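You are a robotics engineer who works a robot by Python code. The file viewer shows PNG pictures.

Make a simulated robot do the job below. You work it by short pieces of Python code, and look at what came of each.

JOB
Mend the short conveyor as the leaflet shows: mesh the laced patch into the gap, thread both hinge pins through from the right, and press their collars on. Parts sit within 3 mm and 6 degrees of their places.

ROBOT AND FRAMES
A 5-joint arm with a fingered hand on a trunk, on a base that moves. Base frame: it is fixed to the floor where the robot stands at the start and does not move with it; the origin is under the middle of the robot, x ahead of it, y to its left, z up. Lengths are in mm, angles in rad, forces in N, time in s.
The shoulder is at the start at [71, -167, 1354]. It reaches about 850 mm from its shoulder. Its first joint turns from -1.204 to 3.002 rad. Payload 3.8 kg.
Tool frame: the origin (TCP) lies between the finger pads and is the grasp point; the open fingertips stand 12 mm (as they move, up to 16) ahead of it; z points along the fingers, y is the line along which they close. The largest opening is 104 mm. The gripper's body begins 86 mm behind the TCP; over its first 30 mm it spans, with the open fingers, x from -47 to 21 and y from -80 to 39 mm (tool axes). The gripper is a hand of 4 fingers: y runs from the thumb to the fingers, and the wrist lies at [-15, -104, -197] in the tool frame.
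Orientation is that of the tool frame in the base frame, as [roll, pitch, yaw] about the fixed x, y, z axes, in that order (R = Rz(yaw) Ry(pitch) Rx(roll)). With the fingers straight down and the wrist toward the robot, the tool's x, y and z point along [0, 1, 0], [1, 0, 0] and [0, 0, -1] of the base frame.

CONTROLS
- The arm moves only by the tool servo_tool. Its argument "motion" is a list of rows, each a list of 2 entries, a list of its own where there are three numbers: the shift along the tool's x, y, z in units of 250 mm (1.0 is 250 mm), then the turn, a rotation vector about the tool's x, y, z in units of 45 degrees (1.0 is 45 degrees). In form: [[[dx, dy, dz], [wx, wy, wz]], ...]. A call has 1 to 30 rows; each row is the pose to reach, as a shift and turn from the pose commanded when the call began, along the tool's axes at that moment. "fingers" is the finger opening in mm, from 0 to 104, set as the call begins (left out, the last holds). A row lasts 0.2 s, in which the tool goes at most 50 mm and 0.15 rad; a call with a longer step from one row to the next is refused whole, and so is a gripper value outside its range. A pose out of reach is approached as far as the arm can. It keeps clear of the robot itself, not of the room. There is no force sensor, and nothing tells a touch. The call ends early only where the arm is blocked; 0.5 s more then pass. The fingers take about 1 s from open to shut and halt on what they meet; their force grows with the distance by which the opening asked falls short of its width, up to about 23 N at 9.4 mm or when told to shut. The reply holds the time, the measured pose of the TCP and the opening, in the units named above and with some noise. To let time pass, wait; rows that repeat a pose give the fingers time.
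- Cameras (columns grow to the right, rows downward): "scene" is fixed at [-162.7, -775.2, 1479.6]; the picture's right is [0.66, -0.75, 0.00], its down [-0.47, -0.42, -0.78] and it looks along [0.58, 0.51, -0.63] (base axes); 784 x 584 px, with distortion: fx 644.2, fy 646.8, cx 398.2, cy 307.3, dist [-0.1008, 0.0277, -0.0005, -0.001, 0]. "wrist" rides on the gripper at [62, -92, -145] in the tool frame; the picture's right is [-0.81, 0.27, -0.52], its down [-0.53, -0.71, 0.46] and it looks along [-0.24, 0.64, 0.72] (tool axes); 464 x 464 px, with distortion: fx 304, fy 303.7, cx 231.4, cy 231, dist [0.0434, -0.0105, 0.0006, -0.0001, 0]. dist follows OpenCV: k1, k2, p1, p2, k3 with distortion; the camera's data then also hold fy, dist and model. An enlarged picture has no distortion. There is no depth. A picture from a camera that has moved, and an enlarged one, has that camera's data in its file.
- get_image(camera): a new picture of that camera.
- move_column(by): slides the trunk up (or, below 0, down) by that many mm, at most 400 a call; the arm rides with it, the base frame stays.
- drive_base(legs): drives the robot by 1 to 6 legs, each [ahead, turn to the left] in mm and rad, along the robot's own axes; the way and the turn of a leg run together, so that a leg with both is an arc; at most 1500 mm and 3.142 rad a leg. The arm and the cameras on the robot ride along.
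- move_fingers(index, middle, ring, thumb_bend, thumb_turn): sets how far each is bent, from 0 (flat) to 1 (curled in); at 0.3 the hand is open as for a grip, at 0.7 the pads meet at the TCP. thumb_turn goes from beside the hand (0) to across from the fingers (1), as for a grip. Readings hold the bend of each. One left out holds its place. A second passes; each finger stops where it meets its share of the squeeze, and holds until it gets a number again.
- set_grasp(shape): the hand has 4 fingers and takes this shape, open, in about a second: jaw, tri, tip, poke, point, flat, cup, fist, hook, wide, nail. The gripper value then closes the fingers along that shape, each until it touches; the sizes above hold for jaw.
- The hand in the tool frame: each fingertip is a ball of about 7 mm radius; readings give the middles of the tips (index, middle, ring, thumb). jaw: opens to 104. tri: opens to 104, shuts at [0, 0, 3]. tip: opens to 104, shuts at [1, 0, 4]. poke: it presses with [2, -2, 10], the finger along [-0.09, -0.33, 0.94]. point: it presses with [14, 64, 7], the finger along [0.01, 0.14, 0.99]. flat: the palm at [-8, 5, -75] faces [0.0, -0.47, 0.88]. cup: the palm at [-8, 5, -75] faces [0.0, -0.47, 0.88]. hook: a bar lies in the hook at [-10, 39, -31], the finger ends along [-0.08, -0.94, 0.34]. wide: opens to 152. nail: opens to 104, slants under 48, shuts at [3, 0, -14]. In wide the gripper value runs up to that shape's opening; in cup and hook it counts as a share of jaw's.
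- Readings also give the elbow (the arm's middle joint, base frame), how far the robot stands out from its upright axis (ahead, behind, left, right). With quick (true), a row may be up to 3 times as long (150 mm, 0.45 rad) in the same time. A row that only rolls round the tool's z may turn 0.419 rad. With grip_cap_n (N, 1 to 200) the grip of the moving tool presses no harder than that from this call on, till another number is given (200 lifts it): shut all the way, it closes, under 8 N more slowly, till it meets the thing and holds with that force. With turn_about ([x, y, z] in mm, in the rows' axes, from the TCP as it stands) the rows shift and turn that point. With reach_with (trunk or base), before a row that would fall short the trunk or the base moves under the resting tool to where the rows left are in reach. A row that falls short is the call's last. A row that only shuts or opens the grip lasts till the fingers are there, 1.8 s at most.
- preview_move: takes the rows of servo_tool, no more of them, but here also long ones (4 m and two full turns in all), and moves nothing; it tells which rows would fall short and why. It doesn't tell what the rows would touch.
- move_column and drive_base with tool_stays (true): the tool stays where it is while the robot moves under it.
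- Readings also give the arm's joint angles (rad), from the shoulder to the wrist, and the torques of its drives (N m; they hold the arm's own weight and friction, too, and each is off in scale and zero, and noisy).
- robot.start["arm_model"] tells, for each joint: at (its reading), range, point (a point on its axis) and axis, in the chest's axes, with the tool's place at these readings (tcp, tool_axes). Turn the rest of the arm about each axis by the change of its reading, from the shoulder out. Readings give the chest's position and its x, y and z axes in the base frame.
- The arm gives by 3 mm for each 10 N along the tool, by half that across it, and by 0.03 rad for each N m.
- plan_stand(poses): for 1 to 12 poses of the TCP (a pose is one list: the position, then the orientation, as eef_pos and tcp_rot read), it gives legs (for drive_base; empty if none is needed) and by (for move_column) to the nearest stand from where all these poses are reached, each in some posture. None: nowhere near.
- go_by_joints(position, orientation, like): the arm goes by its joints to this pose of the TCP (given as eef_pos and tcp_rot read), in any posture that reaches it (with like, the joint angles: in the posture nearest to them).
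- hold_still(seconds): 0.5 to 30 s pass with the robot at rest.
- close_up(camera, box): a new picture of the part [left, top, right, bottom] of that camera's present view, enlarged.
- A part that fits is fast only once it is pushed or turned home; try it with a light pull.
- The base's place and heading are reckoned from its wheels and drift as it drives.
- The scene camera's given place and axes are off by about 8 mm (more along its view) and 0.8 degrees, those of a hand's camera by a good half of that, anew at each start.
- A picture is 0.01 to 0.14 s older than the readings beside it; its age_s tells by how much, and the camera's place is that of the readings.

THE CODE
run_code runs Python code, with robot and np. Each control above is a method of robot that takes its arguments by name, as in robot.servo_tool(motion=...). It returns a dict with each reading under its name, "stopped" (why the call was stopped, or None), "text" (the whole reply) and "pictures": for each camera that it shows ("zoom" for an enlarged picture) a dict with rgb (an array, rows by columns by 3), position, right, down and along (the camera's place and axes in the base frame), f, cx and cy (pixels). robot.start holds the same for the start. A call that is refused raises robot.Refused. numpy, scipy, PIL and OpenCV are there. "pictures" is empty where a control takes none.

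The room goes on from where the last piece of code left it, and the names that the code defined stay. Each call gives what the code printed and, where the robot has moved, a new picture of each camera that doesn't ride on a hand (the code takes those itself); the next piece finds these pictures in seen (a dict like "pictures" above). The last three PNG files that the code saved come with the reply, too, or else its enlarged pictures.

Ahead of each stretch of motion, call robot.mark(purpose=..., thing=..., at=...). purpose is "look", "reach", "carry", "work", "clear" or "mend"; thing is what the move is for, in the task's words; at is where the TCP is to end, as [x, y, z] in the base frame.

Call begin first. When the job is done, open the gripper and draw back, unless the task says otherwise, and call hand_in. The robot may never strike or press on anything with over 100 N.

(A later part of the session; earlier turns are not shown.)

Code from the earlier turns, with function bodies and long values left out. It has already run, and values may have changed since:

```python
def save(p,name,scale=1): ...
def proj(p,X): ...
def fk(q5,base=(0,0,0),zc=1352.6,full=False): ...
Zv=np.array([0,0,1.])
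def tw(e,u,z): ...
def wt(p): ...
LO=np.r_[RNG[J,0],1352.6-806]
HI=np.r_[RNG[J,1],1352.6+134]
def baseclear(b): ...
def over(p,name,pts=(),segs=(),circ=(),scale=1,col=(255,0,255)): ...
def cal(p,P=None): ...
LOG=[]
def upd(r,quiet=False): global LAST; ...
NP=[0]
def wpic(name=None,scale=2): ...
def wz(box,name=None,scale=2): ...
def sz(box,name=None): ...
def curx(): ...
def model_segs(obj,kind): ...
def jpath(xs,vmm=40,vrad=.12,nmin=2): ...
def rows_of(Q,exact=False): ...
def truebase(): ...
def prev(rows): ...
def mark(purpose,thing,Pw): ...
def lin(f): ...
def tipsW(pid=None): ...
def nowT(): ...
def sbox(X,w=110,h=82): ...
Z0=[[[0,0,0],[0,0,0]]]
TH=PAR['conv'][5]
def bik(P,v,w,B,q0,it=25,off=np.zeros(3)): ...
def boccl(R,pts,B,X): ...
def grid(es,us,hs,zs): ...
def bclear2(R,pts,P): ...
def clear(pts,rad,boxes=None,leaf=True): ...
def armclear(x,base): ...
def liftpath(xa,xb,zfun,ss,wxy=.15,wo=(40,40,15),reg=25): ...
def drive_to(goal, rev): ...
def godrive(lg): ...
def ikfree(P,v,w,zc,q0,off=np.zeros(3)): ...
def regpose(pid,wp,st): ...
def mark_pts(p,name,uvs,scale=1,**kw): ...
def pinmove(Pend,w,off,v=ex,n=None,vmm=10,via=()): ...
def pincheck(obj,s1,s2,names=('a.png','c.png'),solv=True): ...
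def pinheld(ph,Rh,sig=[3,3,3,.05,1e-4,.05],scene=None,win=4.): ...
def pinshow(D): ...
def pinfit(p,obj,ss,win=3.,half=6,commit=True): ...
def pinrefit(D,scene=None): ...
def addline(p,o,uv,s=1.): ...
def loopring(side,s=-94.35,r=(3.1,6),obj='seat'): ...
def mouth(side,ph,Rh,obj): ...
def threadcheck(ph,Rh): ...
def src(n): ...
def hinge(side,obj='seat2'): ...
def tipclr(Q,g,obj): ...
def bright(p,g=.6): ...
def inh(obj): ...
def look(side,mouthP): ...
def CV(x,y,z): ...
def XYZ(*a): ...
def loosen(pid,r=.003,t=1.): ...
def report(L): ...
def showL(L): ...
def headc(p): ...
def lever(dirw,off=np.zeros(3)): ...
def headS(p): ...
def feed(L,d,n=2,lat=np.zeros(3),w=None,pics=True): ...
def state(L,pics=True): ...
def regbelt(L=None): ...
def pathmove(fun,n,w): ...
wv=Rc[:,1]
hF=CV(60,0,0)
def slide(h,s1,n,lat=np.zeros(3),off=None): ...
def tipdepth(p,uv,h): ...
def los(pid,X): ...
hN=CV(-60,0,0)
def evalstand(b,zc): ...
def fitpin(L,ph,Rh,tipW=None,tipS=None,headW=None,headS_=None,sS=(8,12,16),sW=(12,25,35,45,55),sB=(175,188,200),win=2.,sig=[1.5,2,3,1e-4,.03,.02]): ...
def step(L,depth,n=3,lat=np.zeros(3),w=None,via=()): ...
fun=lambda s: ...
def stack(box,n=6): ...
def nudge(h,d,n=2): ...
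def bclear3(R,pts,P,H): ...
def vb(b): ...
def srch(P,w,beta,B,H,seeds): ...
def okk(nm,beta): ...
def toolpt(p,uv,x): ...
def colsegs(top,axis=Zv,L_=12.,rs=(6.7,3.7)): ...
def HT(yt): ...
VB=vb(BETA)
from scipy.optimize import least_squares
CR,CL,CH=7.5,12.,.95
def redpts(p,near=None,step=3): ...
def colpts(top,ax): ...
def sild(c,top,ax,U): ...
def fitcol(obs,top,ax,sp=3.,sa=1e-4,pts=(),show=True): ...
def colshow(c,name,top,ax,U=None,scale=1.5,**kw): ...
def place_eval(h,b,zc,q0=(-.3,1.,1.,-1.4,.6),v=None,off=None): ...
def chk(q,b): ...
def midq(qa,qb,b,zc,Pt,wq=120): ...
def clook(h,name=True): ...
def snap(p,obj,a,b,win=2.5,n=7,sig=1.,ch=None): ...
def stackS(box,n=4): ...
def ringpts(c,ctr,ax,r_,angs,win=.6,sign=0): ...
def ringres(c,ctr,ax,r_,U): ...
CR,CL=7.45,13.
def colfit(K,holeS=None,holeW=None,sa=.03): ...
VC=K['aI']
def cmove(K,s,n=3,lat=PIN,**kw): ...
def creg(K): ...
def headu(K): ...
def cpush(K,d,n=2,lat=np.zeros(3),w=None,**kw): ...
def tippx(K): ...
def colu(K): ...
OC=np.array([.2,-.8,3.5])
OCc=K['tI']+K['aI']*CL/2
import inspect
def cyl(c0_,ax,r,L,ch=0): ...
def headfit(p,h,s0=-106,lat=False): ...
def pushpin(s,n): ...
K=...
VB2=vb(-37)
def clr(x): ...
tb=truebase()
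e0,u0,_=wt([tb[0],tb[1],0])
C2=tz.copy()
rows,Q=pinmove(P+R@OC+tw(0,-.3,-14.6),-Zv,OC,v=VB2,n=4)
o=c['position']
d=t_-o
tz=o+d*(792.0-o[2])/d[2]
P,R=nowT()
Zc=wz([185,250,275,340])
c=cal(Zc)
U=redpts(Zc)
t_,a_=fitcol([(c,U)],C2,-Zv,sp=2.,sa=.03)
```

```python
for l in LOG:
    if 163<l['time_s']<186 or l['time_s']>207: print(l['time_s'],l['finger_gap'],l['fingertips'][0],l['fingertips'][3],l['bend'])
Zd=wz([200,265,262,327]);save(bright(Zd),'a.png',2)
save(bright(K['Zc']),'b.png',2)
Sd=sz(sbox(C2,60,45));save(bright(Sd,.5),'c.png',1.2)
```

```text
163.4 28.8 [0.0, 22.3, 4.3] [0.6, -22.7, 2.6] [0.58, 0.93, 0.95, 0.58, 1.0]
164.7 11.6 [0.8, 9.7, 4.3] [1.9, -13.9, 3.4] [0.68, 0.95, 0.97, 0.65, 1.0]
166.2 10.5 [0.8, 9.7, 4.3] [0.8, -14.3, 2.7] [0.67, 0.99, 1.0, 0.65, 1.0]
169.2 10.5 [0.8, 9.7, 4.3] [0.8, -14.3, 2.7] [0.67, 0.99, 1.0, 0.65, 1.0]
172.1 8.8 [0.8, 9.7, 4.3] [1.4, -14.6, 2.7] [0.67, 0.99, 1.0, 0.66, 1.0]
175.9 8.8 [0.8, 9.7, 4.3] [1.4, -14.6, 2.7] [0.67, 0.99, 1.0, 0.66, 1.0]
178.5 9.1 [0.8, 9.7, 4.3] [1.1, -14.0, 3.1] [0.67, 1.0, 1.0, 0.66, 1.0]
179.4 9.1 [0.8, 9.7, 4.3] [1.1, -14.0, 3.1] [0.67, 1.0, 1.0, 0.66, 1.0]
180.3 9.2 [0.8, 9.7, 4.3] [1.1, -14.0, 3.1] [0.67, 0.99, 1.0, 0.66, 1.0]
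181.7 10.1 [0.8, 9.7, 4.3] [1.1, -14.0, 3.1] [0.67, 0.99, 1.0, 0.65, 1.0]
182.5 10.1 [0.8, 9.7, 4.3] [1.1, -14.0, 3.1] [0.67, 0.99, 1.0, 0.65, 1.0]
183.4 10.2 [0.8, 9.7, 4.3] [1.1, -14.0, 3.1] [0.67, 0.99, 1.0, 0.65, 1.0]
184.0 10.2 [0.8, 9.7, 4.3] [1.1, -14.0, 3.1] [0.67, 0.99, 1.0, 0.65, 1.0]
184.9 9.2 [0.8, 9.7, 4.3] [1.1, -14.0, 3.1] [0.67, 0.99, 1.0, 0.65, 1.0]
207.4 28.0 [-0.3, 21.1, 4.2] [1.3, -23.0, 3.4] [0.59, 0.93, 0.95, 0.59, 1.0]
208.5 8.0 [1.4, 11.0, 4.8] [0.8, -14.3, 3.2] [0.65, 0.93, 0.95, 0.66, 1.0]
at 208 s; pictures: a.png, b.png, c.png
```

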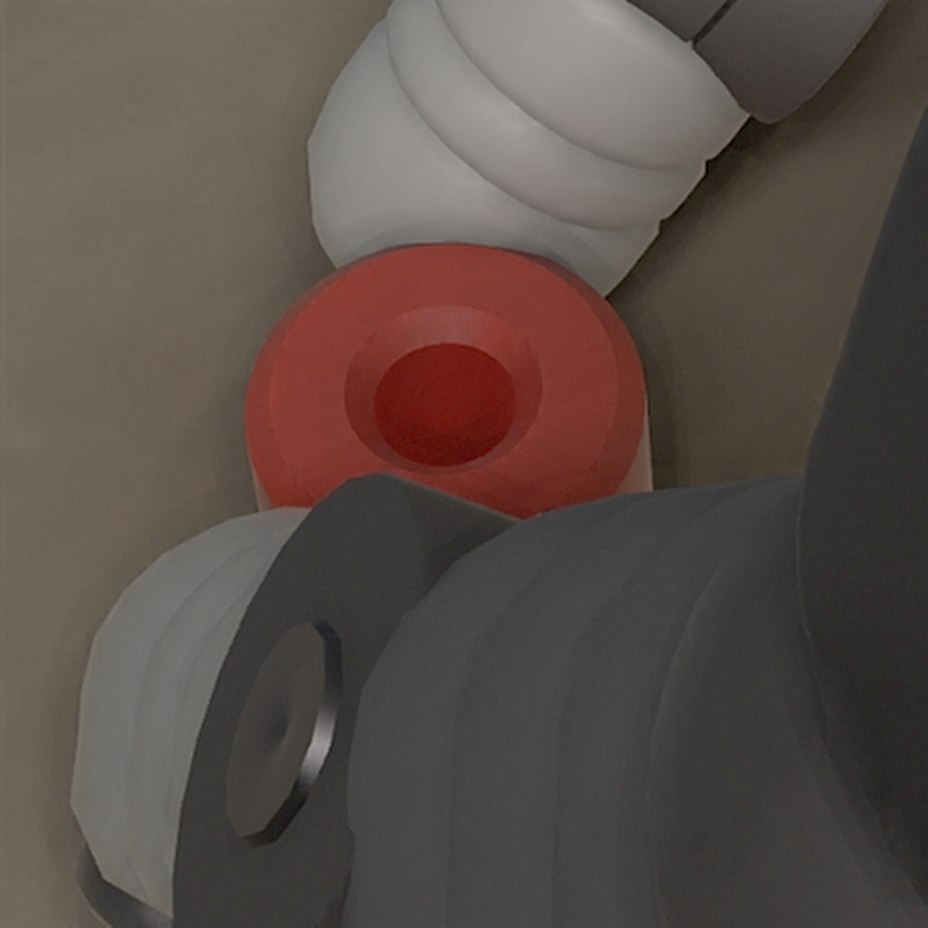

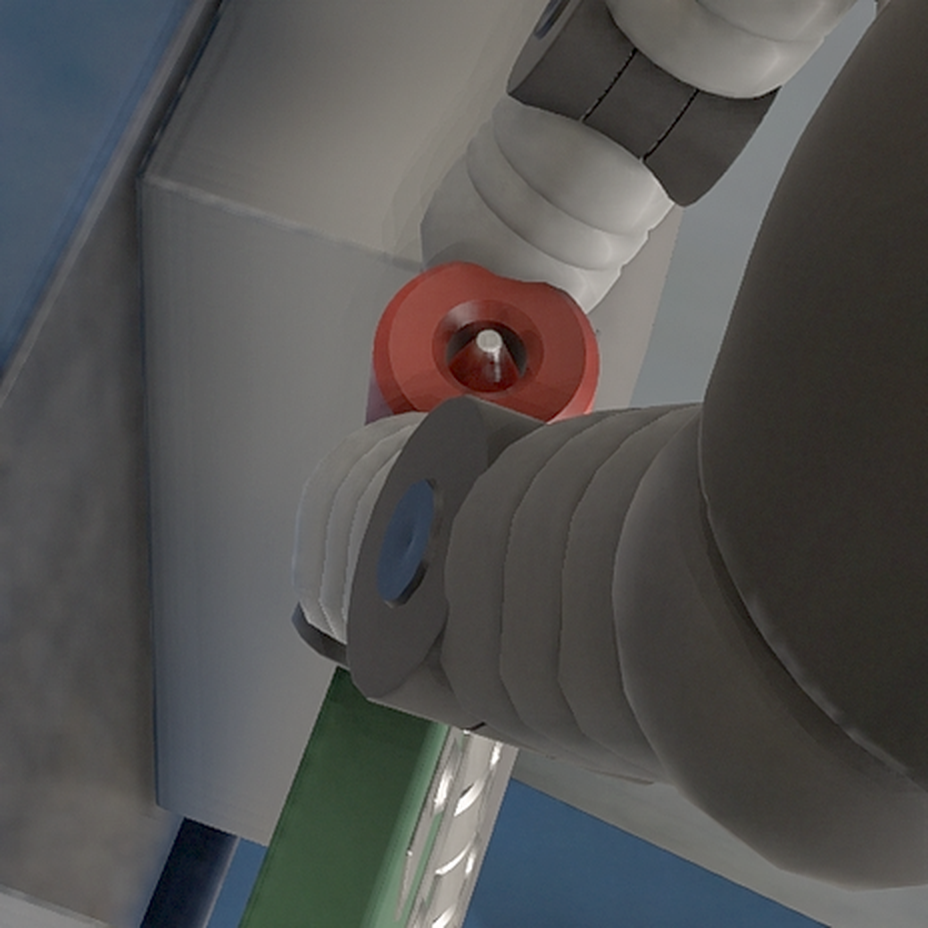

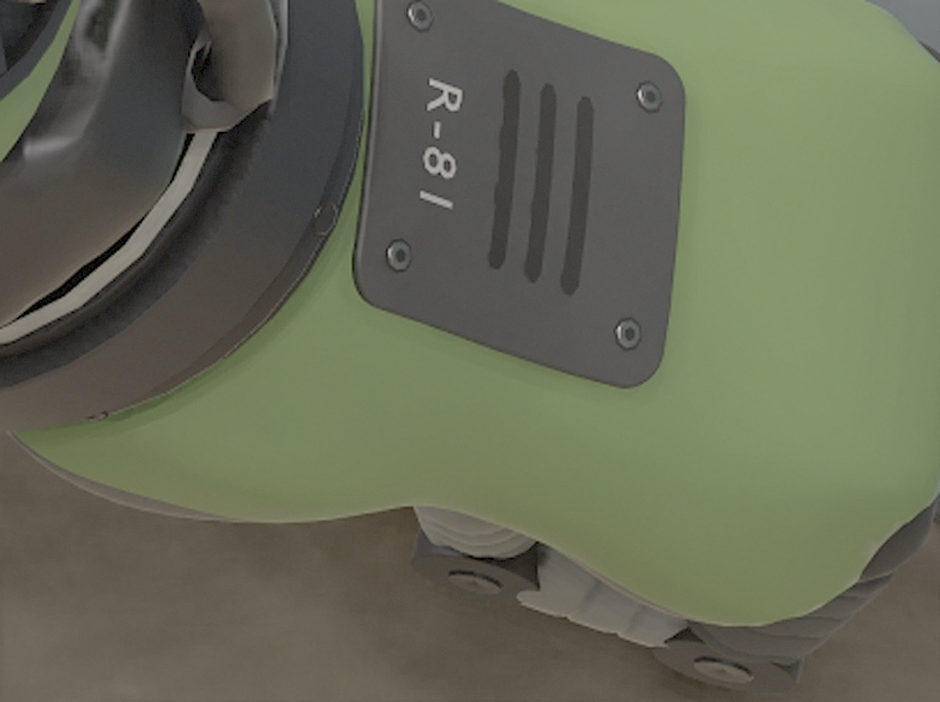

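```python
mark('carry','second collar',hN+wv*135)
P,R=nowT();A=P+R@OC
rows,Q=pinmove(A+tw(-22,-16,45),-Zv,OC,v=VB2,n=7,via=[A+tw(-1,0,14)]);print([clr(q) for q in Q])
r=upd(robot.servo_tool(motion=rows,grip_cap_n=10));wp=wpic();P,R=nowT()
Zc=wz([185,250,275,340]);c=cal(Zc);U=redpts(Zc);t_,a_=fitcol([(c,U)],P+R@np.array([2,-1.5,0]),R@VB2,sp=1.,sa=.05);print('tool',(R.T@(t_-P)).round(2),(R.T@a_).round(3))
colshow(c,'a.png',t_,a_);save(bright(wz([200,265,262,327])),'b.png',2)
```

```text
n 7 end [   0.57    0.55    1.11   -0.97    1.5  1191.5 ] marg 0.49 z [ 0.46  0.4  -0.8 ]
[([761.0, -251.0, 796.0], 30, np.float64(9.0), np.float64(4.8)), ([761.0, -251.0, 804.0], 35, np.float64(9.7), np.float64(12.6)), ([756.0, -254.0, 811.0], 41, np.float64(10.4), np.float64(17.5)), ([751.0, -258.0, 819.0], 48, np.float64(11.2), np.float64(23.0)), ([746.0, -262.0, 826.0], 54, np.float64(14.3), np.float64(24.6)), ([742.0, -265.0, 832.0], 59, np.float64(18.7), np.float64(26.1)), ([739.0, -267.0, 836.0], 61, np.float64(21.0), np.float64(27.5))]
t 210.3 stop None tcp(e,u,z) [ 737.6 -270.7  836.7] rot [3.136, -0.646, 0.46] gap 10.9 
  q [0.567, 0.548, 0.0, 1.115, 0.0, -0.97, 1.497] chest [-140.5, -153.3, 1191.5] base [-141.0, -154.4, 0.29] 
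  tips [[1.2, 11.7, 4.5], [-8.8, -3.1, -56.0], [-25.2, -6.2, -62.7], [1.5, -14.3, 3.6]] bend [0.67, 0.99, 1.0, 0.66, 1.0] tq [9.54, 7.06, 0.18, 5.99, 0.01, 0.52, -0.01]
inliers [(79, 123)] shift [-1.002 -0.893  0.796 -0.055 -0.029] sd [0.34 0.29 0.55 0.03 0.02]
tool [ 1.44 -1.15 -1.41] [-0.605 -0.062  0.794]
at 210 s; pictures: scene, a.png, b.png
```

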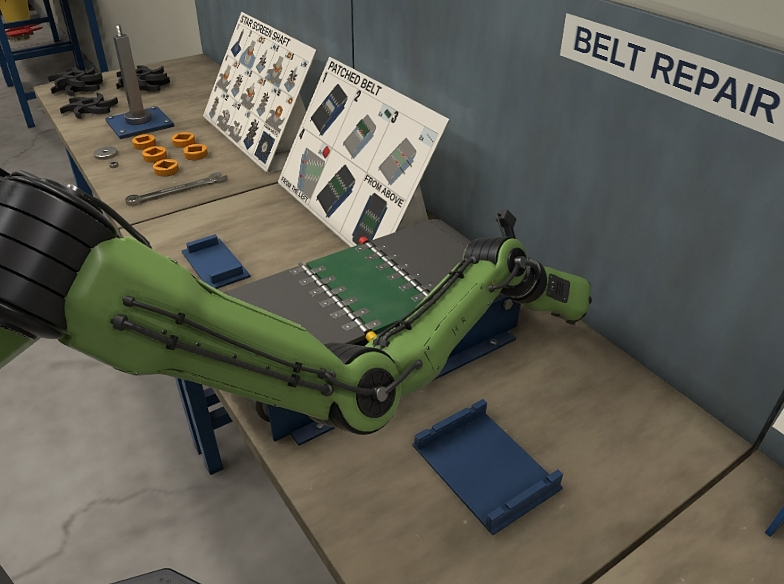

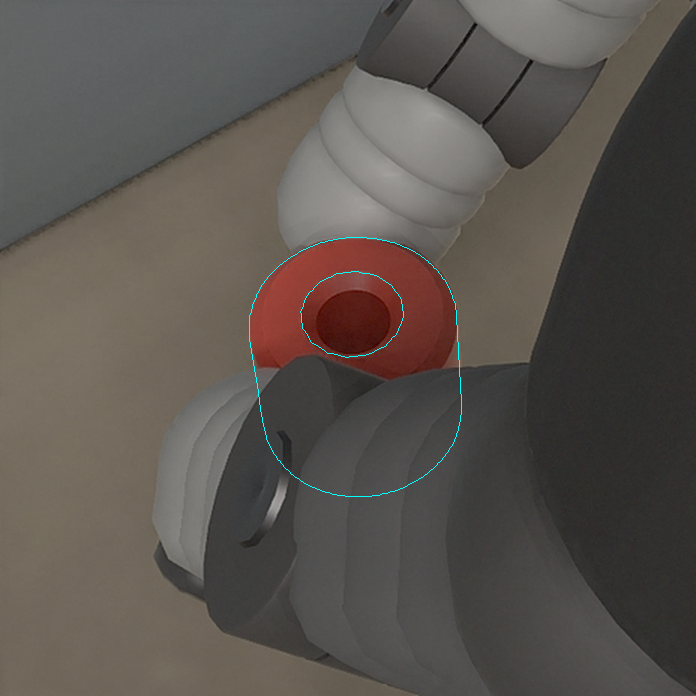

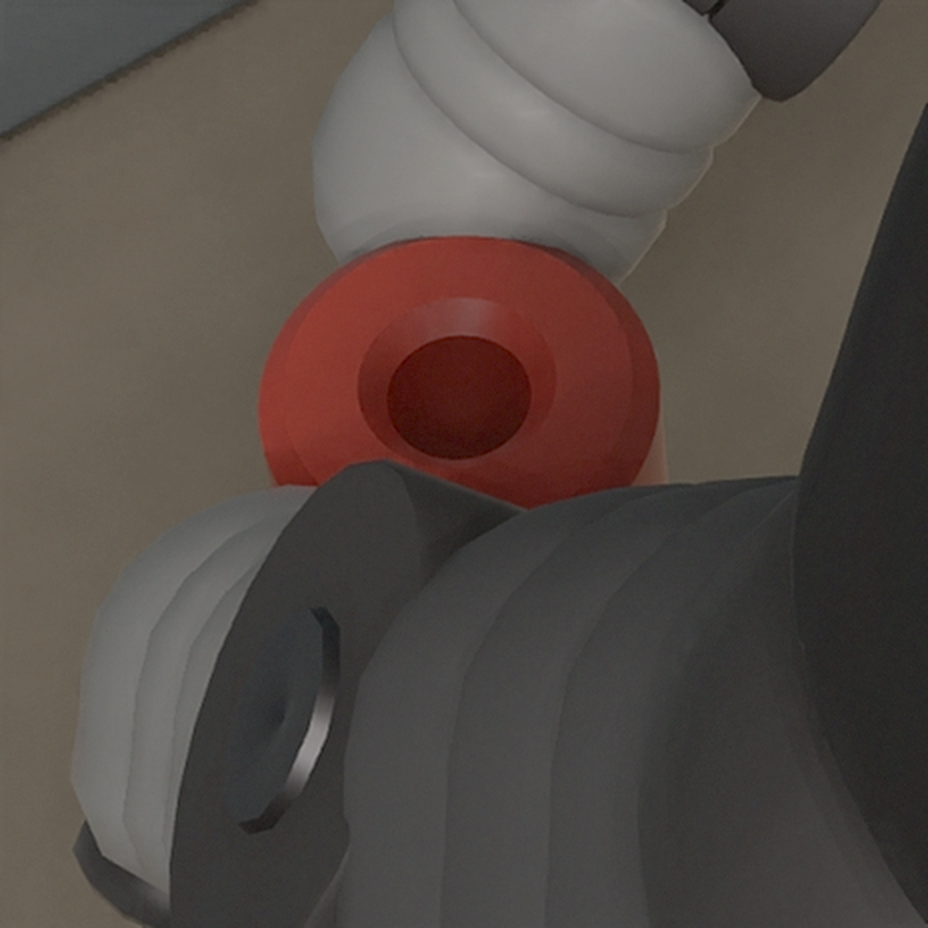

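```python
VC1,OCc1=VC.copy(),OCc.copy()
VC=np.array([-.603,-.03,.797]);VC/=np.linalg.norm(VC);OCc=np.array([1.6,-1.3,-.9])+VC*CL/2;print(OCc)
tb=truebase();ZC=1475.
for hd in (84,87,90,93,96,100):
    o=place_eval(hN,(tb[0],tb[1],TH+np.radians(hd)),ZC,q0=(0,.6,1.,-1.7,.9));print(hd,[(a[0].round(2).tolist(),round(a[1],1),round(a[2],2),round(a[3]),round(a[4]),a[5].round(2).tolist(),round(a[6])) for a in o])
b3=(tb[0],tb[1],TH+np.radians(91));B3=np.array([[*b3,ZC]])
qa=bik(hN+wv*165+Zv*70,VC,-wv,B3,np.array([0,.6,1.,-1.7,.9]),it=30,off=OCc);print(qa[0].round(2),qa[1]);qm=qa[0][0]
print([chk(qm,(tb[0],tb[1],TH+np.radians(h))) for h in (32,45,60,70,80,91,96)],[round(baseclear((tb[0],tb[1],TH+np.radians(h)))) for h in (32,45,60,70,80,91,96)])
q_=curx()[:5];print([chk(q_+(qm-q_)*s,tb) for s in np.linspace(0,1,6)])
```

```text
[-2.32  -1.495  4.281]
84 [([0.18, 0.53, 0.88, -1.67, 0.64], np.float64(0.0), np.float64(0.34), 177, 15, [0.86, 0.03, -0.5], 75), ([0.42, 0.51, 0.55, -1.57, 0.5], np.float64(4.3), np.float64(0.25), 209, 46, [0.79, 0.03, -0.62], 99)]
87 [([0.09, 0.55, 0.96, -1.68, 0.76], np.float64(0.0), np.float64(0.32), 173, 15, [0.91, 0.03, -0.42], 75), ([0.32, 0.53, 0.65, -1.59, 0.61], np.float64(0.0), np.float64(0.35), 205, 48, [0.85, 0.03, -0.53], 100)]
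90 [([0.02, 0.58, 1.01, -1.7, 0.86], np.float64(0.0), np.float64(0.31), 170, 15, [0.94, 0.03, -0.34], 76), ([0.22, 0.56, 0.78, -1.63, 0.73], np.float64(0.0), np.float64(0.37), 200, 49, [0.9, 0.03, -0.44], 101)]
93 [([-0.05, 0.59, 1.05, -1.71, 0.97], np.float64(0.0), np.float64(0.3), 167, 14, [0.97, 0.03, -0.26], 76), ([0.13, 0.58, 0.85, -1.65, 0.84], np.float64(0.0), np.float64(0.35), 195, 50, [0.94, 0.03, -0.35], 102)]
96 [([-0.11, 0.61, 1.07, -1.71, 1.07], np.float64(0.0), np.float64(0.29), 163, 14, [0.98, 0.03, -0.18], 76), ([0.05, 0.6, 0.9, -1.67, 0.95], np.float64(0.0), np.float64(0.34), 192, 51, [0.96, 0.03, -0.26], 102)]
100 [([-0.19, 0.62, 1.08, -1.72, 1.2], np.float64(0.0), np.float64(0.28), 159, 13, [1.0, 0.03, -0.08], 76), ([-0.03, 0.62, 0.93, -1.69, 1.08], np.float64(0.0), np.float64(0.32), 187, 52, [0.99, 0.03, -0.15], 103)]
[[ 0.09  0.63  1.17 -1.92  0.83]] [0.]
[([373.0, -497.0, 958.0], 218, 137), ([430.0, -383.0, 958.0], 177, 105), ([463.0, -240.0, 958.0], 177, 53), ([464.0, -142.0, 958.0], 179, 51), ([447.0, -45.0, 958.0], 207, 51), ([410.0, 57.0, 958.0], 231, 82), ([387.0, 100.0, 958.0], 243, 117)] [214, 216, 187, 221, 239, 239, 233]
[([738.0, -268.0, 1119.0], 182, 34), ([679.0, -317.0, 1048.0], 199, 86), ([607.0, -367.0, 995.0], 219, 148), ([529.0, -417.0, 962.0], 240, 143), ([449.0, -462.0, 951.0], 231, 130), ([371.0, -500.0, 958.0], 220, 138)]
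at 210 s; pictures: none, as the robot has not moved
```

```python
b3=(tb[0],tb[1],TH+np.radians(93));B3=np.array([[*b3,ZC]])
qs=bik(hN+wv*140,VC,-wv,B3,np.array([0,.6,1.,-1.7,.9]),it=30,off=OCc)[0][0];print(qs.round(2))
f=lambda q:np.r_[fk(q,b3,ZC)[0]-(hN+wv*185+Zv*62),120*(q-qs)]
qm=least_squares(f,qs,bounds=(LO[:5]+.25,HI[:5]-.25)).x;print(qm.round(2))
c1=[chk(qm,(tb[0],tb[1],TH+np.radians(h))) for h in (32,45,52,60,70,80,88,93,98)];c2=[chk(q_+(qm-q_)*s,tb) for s in np.linspace(0,1,6)];print(c1,c2)
assert min(a[2] for a in c1+c2)>30
r=upd(robot.move_column(by=float(ZC-curx()[5])));ZC=curx()[5]
Q=jpath([np.r_[qm,ZC]]);rows=rows_of(Q,exact=True);print(len(rows),prev(rows))
r=upd(robot.servo_tool(motion=rows));ZC=curx()[5]
c1=[chk(curx()[:5],(tb[0],tb[1],TH+np.radians(h))) for h in (32,45,52,60,70,80,88,93,98)];print(c1)
wp=wpic();save(bright(wz([170,250,280,360])),'a.png',1.5)
```

```text
[ 0.08  0.58  0.91 -1.67  0.87]
[ 0.16  0.62  0.97 -1.76  0.83]
[([385.0, -513.0, 929.0], 215, 110), ([446.0, -396.0, 929.0], 154, 81), ([467.0, -328.0, 929.0], 152, 81), ([481.0, -248.0, 929.0], 153, 28), ([483.0, -147.0, 929.0], 154, 22), ([467.0, -47.0, 929.0], 184, 22), ([442.0, 31.0, 929.0], 216, 43), ([421.0, 77.0, 929.0], 229, 84), ([396.0, 121.0, 929.0], 244, 126)] [([738.0, -268.0, 1119.0], 182, 34), ([683.0, -319.0, 1043.0], 195, 82), ([615.0, -372.0, 985.0], 211, 140), ([540.0, -424.0, 946.0], 231, 128), ([461.0, -473.0, 928.0], 221, 108), ([383.0, -516.0, 929.0], 217, 111)]
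Traceback (most recent call last):
  File "code204", line 6, in <module>
    assert min(a[2] for a in c1+c2)>30
           ^^^^^^^^^^^^^^^^^^^^^^^^^^^
AssertionError
at 210 s; pictures: none, as the robot has not moved
```

```python
f=lambda q:np.r_[(fk(q,b3,ZC)[0]-(hN+wv*180+Zv*66))*np.array([.5,.5,3]),100*(q-qs)]
qm=least_squares(f,qs,bounds=(LO[:5]+.22,HI[:5]-.22)).x;print(qm.round(2))
c1=[chk(qm,(tb[0],tb[1],TH+np.radians(h))) for h in (32,45,52,60,70,80,88,93,98)];c2=[chk(q_+(qm-q_)*s,tb) for s in np.linspace(0,1,6)];print(c1,c2)
assert min(a[2] for a in c1+c2)>30
r=upd(robot.move_column(by=float(ZC-curx()[5])));ZC=curx()[5]
Q=jpath([np.r_[qm,ZC]]);rows=rows_of(Q,exact=True);print(len(rows),prev(rows))
r=upd(robot.servo_tool(motion=rows));ZC=curx()[5]
c1=[chk(curx()[:5],(tb[0],tb[1],TH+np.radians(h))) for h in (32,45,52,60,70,80,88,93,98)];print(c1)
wp=wpic();save(bright(wz([170,250,280,360])),'a.png',1.5)
```

```text
[ 0.17  0.67  0.97 -1.79  0.83]
[([399.0, -531.0, 952.0], 237, 135), ([463.0, -410.0, 952.0], 175, 101), ([486.0, -340.0, 952.0], 172, 101), ([502.0, -257.0, 952.0], 169, 54), ([505.0, -152.0, 952.0], 174, 46), ([489.0, -48.0, 952.0], 203, 46), ([464.0, 32.0, 952.0], 233, 61), ([443.0, 81.0, 952.0], 245, 98), ([418.0, 127.0, 952.0], 259, 139)] [([738.0, -268.0, 1119.0], 182, 34), ([685.0, -324.0, 1047.0], 193, 80), ([620.0, -382.0, 994.0], 208, 136), ([547.0, -438.0, 960.0], 225, 144), ([471.0, -490.0, 947.0], 241, 127), ([396.0, -534.0, 952.0], 240, 135)]
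t 214.0 stop None tcp(e,u,z) [ 738.6 -271.2 1119.5] rot [3.134, -0.644, 0.461] gap 11.9 
  q [0.571, 0.55, 0.0, 1.122, 0.0, -0.981, 1.496] chest [-140.9, -155.3, 1470.9] base [-141.0, -154.4, 0.29] 
  tips [[1.2, 11.7, 4.5], [-8.8, -3.1, -56.0], [-25.2, -6.2, -62.7], [1.5, -14.3, 3.6]] bend [0.66, 0.99, 1.0, 0.65, 1.0] tq [9.45, 7.08, 0.19, 6.58, 0.01, 0.51, -0.01]
17 every row is in reach
t 217.8 stop None tcp(e,u,z) [ 394.4 -535.1  947.6] rot [-2.713, 0.837, 0.593] gap 11.9 
  q [0.175, 0.67, 0.0, 0.967, 0.0, -1.787, 0.824] chest [-141.4, -155.3, 1471.0] base [-141.0, -154.4, 0.29] 
  tips [[1.2, 11.7, 4.5], [-8.8, -3.1, -56.0], [-25.2, -6.2, -62.7], [1.5, -14.3, 3.6]] bend [0.66, 0.99, 1.0, 0.65, 1.0] tq [4.53, 9.79, 0.11, 4.08, 0.0, -0.38, 0.08]
[([399.0, -531.0, 949.0], 234, 131), ([464.0, -410.0, 949.0], 171, 98), ([487.0, -340.0, 949.0], 168, 97), ([502.0, -257.0, 949.0], 166, 51), ([505.0, -152.0, 949.0], 170, 42), ([490.0, -48.0, 949.0], 199, 42), ([465.0, 33.0, 949.0], 229, 59), ([443.0, 81.0, 949.0], 242, 96), ([418.0, 127.0, 949.0], 256, 138)]
at 218 s; pictures: scene, a.png
```

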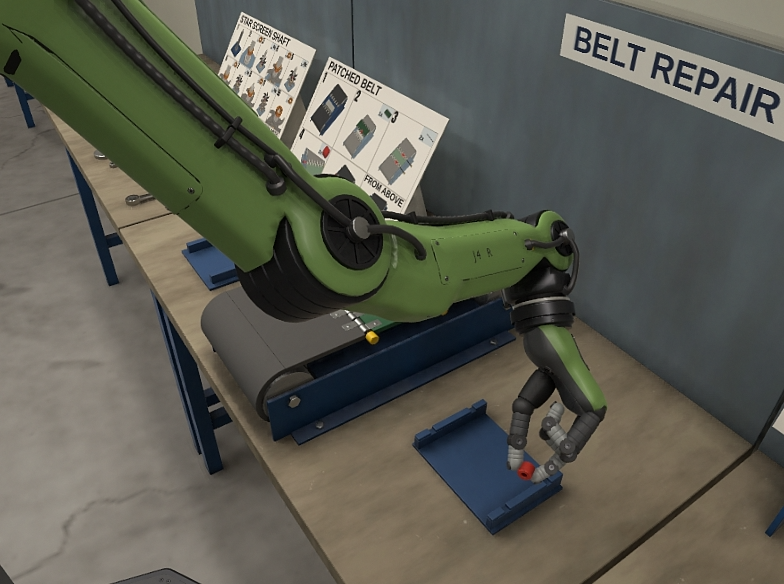

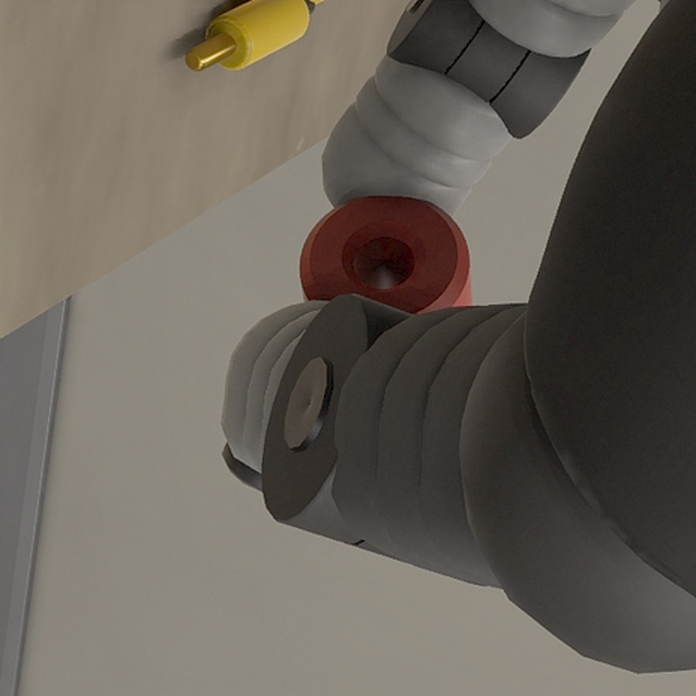

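```python
pid=NP[0];P,R=nowT();Xc=P+R@OCc
Sa=sz(sbox(Xc,48,36));Wa=wz([200,265,262,327]);save(bright(Sa),'a.png',1.5);save(bright(Wa,.45),'b.png',2)
over(cal(Sa),'c.png',pts=[Xc,P+R@(OCc-VC*6.5),P+R@(OCc+VC*6.5)],circ=[(tipsW()[0],7),(tipsW()[3],8.2)])
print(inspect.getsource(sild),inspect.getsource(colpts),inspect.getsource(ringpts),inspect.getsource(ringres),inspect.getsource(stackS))
```

```text
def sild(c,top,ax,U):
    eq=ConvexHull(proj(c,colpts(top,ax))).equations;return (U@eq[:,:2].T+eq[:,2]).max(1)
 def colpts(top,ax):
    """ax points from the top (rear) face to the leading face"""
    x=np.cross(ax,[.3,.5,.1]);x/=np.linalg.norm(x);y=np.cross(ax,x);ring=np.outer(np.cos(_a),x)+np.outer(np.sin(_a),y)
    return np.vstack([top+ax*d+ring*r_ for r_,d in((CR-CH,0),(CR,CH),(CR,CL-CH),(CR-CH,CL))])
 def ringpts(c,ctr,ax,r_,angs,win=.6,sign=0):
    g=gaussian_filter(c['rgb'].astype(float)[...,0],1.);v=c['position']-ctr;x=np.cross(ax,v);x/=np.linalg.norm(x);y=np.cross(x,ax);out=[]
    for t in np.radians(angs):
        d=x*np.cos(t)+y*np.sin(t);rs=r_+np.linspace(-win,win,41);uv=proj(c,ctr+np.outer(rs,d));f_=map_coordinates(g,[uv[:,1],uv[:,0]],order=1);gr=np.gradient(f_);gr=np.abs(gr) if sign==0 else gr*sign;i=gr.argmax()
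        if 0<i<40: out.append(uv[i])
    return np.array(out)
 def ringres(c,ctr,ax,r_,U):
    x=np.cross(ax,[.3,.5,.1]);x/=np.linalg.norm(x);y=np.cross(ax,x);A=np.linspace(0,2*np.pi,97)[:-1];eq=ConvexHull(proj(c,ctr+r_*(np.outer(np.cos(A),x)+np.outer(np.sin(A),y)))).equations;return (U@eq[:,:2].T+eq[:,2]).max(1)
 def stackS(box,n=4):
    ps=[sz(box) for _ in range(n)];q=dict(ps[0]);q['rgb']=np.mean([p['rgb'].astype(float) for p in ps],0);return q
at 218 s; pictures: a.png, b.png, c.png
```

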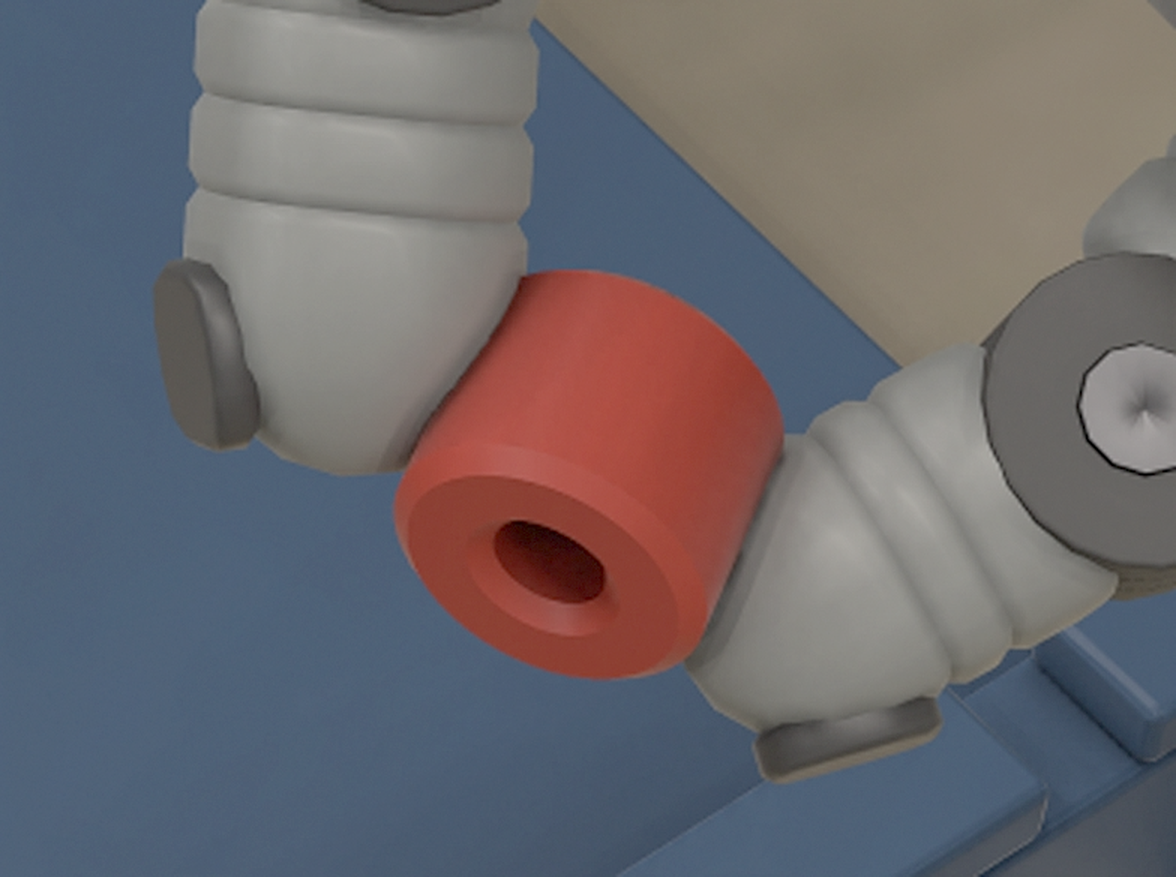

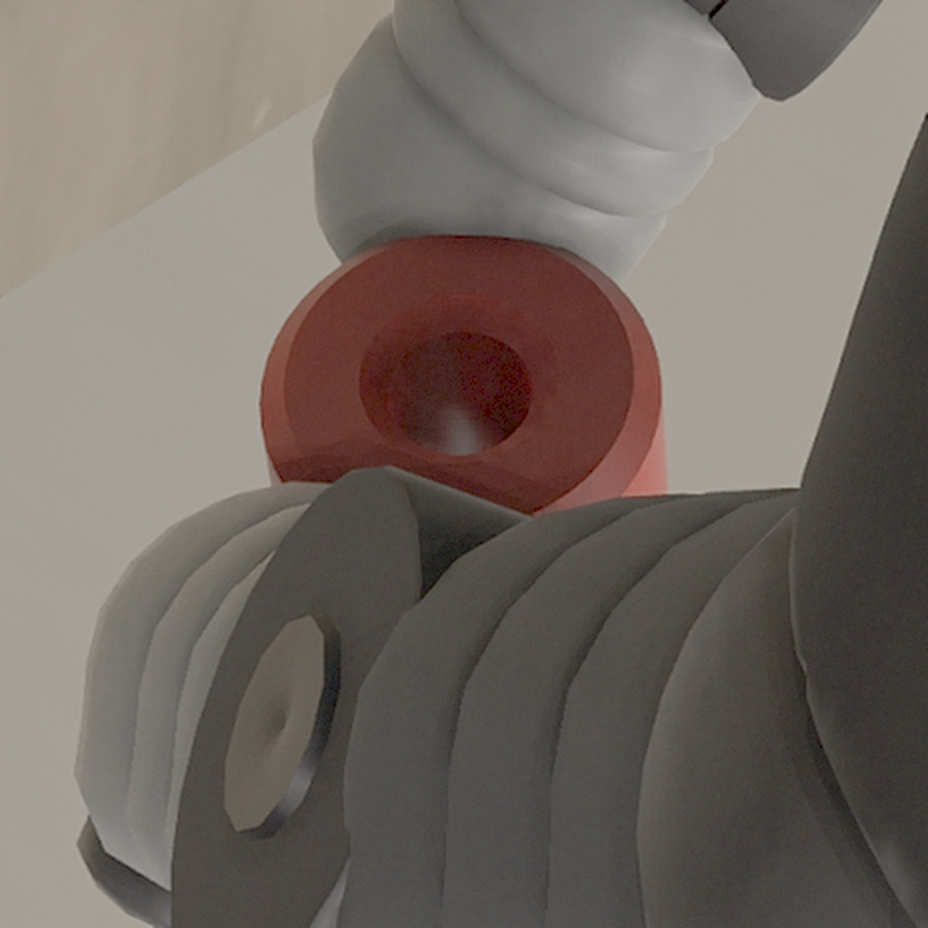

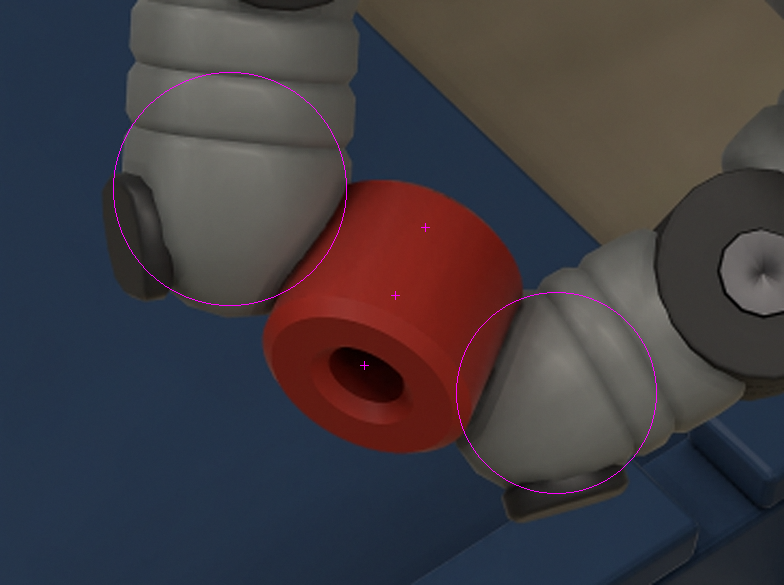

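```python
print(CR,CL,CH)
def axfit(Sa,Wa,P,R,t0,a0,name=None,useW=True):
    cs,cw=cal(Sa),cal(Wa);Us=redpts(Sa,near=proj(cs,t0+a0*6)[0]);Uw=redpts(Wa)
    ts,as_=fitcol([(cs,Us)],t0,a0,sp=1.5,sa=.05,show=False);tw_,aw=fitcol([(cw,Uw)],t0,a0,sp=1.,sa=.03,show=False)
    x=np.cross(a0,[.3,.5,.1]);x/=np.linalg.norm(x);y=np.cross(a0,x);v=np.r_[ts-t0,tw_-t0,as_@x,as_@y]
    def un(v): a=a0+x*v[6]+y*v[7];return t0+v[:3],t0+v[3:6],a/np.linalg.norm(a)
    ks=cs['f']/((t0-cs['position'])@cs['along']);kw=cw['f']/((t0-cw['position'])@cw['along'])
    for it,(win,k) in enumerate(((.6,.4),(.45,.2),(.35,.1),(.3,.08))):
        ts,tw_,a=un(v)
        Rs1=ringpts(cs,ts+a*CL,a,CR-CH,range(0,360,8),win);Rs2=ringpts(cs,ts+a*CL,a,3.68,range(0,360,10),win)
        Rw1=ringpts(cw,tw_,a,CR-CH,range(0,360,8),win);Rw2=ringpts(cw,tw_,a,3.68,range(0,360,10),win)
        def parts(v):
            ts,tw_,a=un(v);return [sild(cs,ts,a,Us)/ks,ringres(cs,ts+a*CL,a,CR-CH,Rs1)/ks,ringres(cs,ts+a*CL,a,3.68,Rs2)/ks,sild(cw,tw_,a,Uw)/kw,ringres(cw,tw_,a,CR-CH,Rw1)/kw,ringres(cw,tw_,a,3.68,Rw2)/kw]
        for _ in range(2):
            W=[1/(1+(d/k)**2)/.06/np.sqrt(len(d)/12)*(1 if useW or i<3 else 1e-3) for i,d in enumerate(parts(v))]
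            o=least_squares(lambda v:np.concatenate([d*w for d,w in zip(parts(v),W)]+[v/np.array([2,2,2,1,1,1,.1,.1])]),v,x_scale=[1]*6+[.05]*2);v=o.x
    ts,tw_,a=un(v);sd=np.sqrt(np.diag(np.linalg.inv(o.jac.T@o.jac)))
    print('inl',[(int((np.abs(d)<.1).sum()),len(d)) for d in parts(v)],'sd',sd.round(3));print('top tool S',(R.T@(ts-P)).round(2),'W',(R.T@(tw_-P)).round(2),'axis tool',(R.T@a).round(3),'world',wt(a).round(3))
    if name: colshow(cs,name[0],ts,a);colshow(cw,name[1],tw_,a,scale=2)
    return ts,tw_,a
t0=P+R@(OCc-VC*CL/2)
ts,tw_,a=axfit(Sa,Wa,P,R,t0,R@VC,useW=False)
ts,tw_,a=axfit(Sa,Wa,P,R,t0,R@VC,name=('a.png','b.png'))
```

```text
7.45 13.0 0.95
inl [(211, 245), (38, 42), (30, 34), (24, 181), (10, 26), (11, 20)] sd [0.654 0.268 0.893 1.    1.    1.    0.004 0.005]
top tool S [ 1.07 -0.9   0.43] W [ 1.6 -1.3 -0.9] axis tool [-0.605 -0.038  0.796] world [-0.886 -0.463 -0.023]
inl [(213, 245), (38, 42), (31, 34), (87, 181), (31, 41), (28, 30)] sd [0.648 0.265 0.882 0.282 0.252 0.149 0.004 0.004]
top tool S [ 1.05 -0.91  0.43] W [ 1.37 -0.86 -1.24] axis tool [-0.605 -0.037  0.795] world [-0.886 -0.464 -0.022]
at 218 s; pictures: a.png, b.png
```

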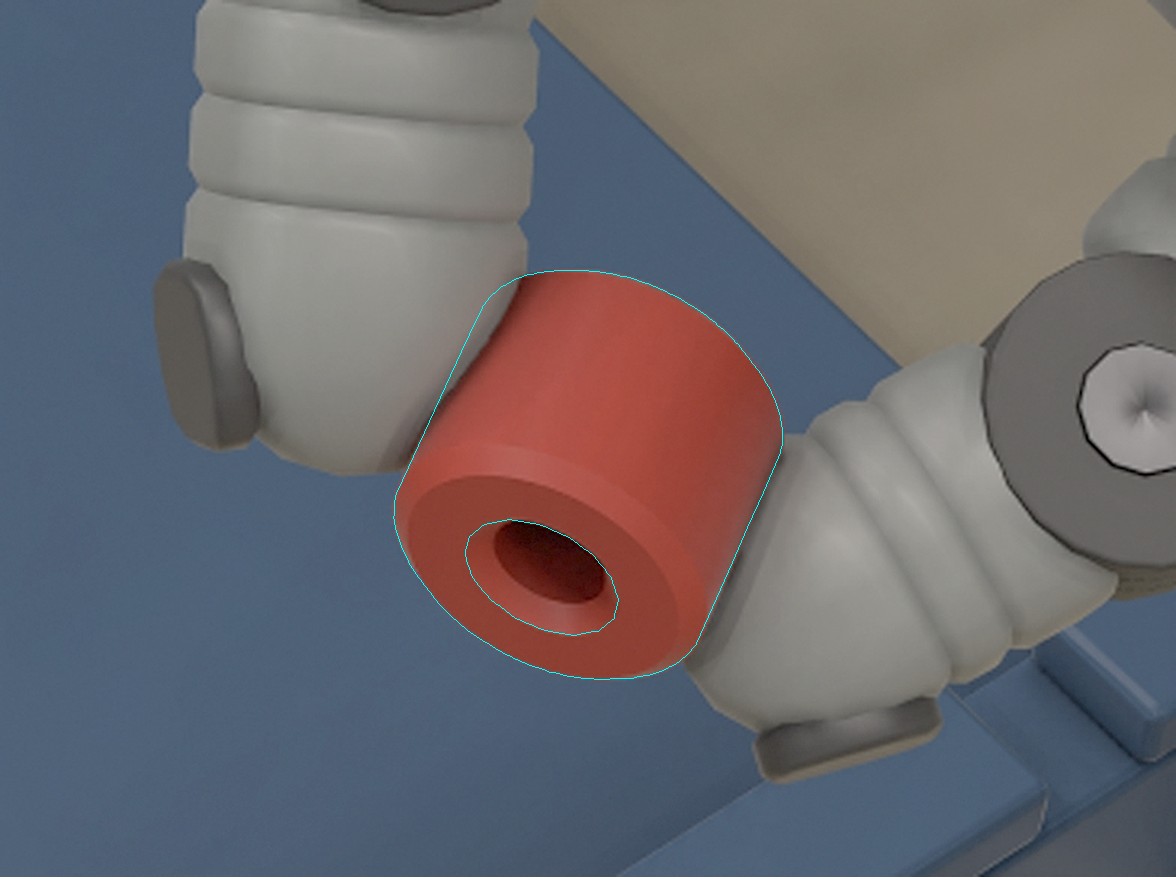

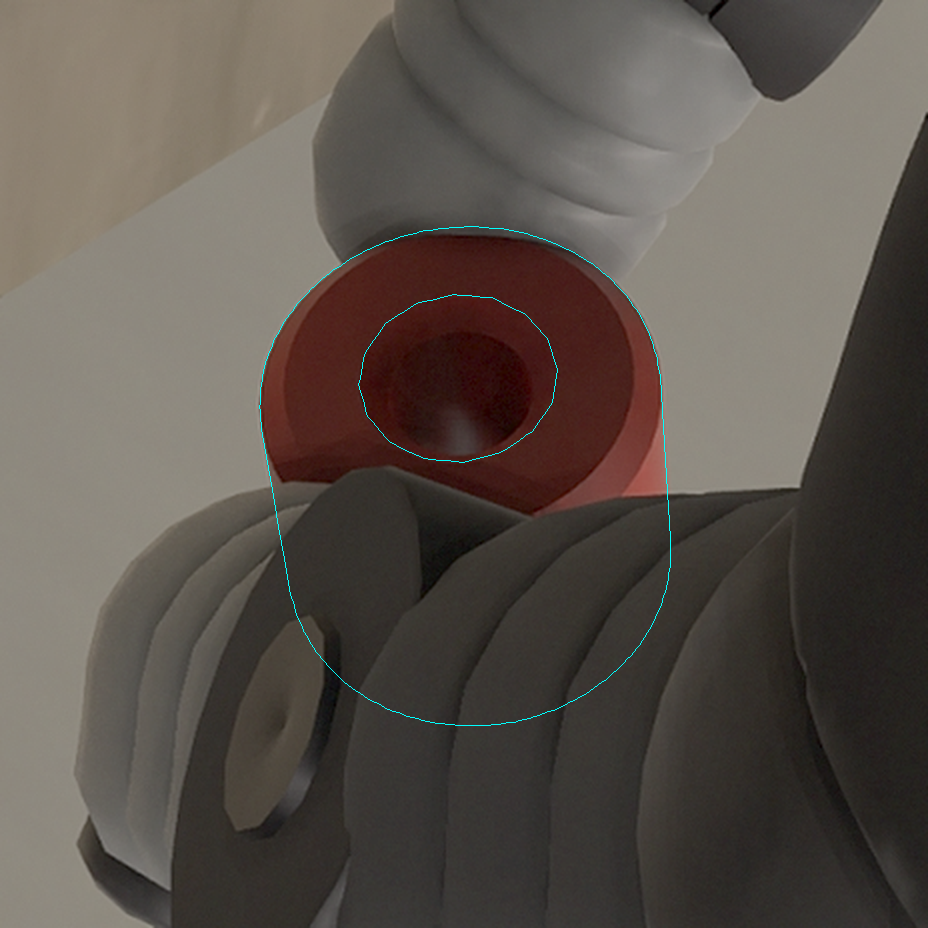

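```python
VC=R.T@a;TI=R.T@(tw_-P);OCc=TI+VC*CL/2;print(VC,OCc)
r=godrive([[0,float(TH+np.radians(93)-truebase()[2])]]);ZC=curx()[5]
wp=wpic();pid=NP[0];P,R=nowT();Xc=P+R@OCc;print(wt(P))
over(bright(cal(wp)),'b.png',pts=[hN+wv*116.8,hF+wv*114,hN+wv*100,Xc],segs=model_segs('conv','b')+model_segs('seat4','p'),scale=2)
Sa=sz(sbox(Xc,96,72));over(cal(Sa),'a.png',pts=[Xc+R@VC*6.5],circ=[(tipsW()[0],7),(tipsW()[3],8.2)],scale=1.4)
```

```text
[-0.605 -0.037  0.795] [-2.562 -1.098  3.927]
t 220.8 stop None tcp(e,u,z) [436.9  96.9 948.8] rot [-2.717, 0.841, 1.695] gap 11.6 
  q [0.171, 0.67, 0.0, 0.972, 0.0, -1.791, 0.824] chest [-141.6, -153.2, 1470.5] base [-139.3, -151.1, 1.392] 
  tips [[1.2, 11.7, 4.5], [-8.8, -3.1, -56.0], [-25.2, -6.2, -62.7], [2.1, -13.4, 2.9]] bend [0.67, 0.99, 1.0, 0.65, 1.0] tq [4.66, 9.96, 0.17, 3.54, 0.01, -0.26, 0.08]
stand [ -99. -188.    0.] 94.9
[434.603  97.576 949.545]
at 221 s; pictures: scene, b.png, a.png
```

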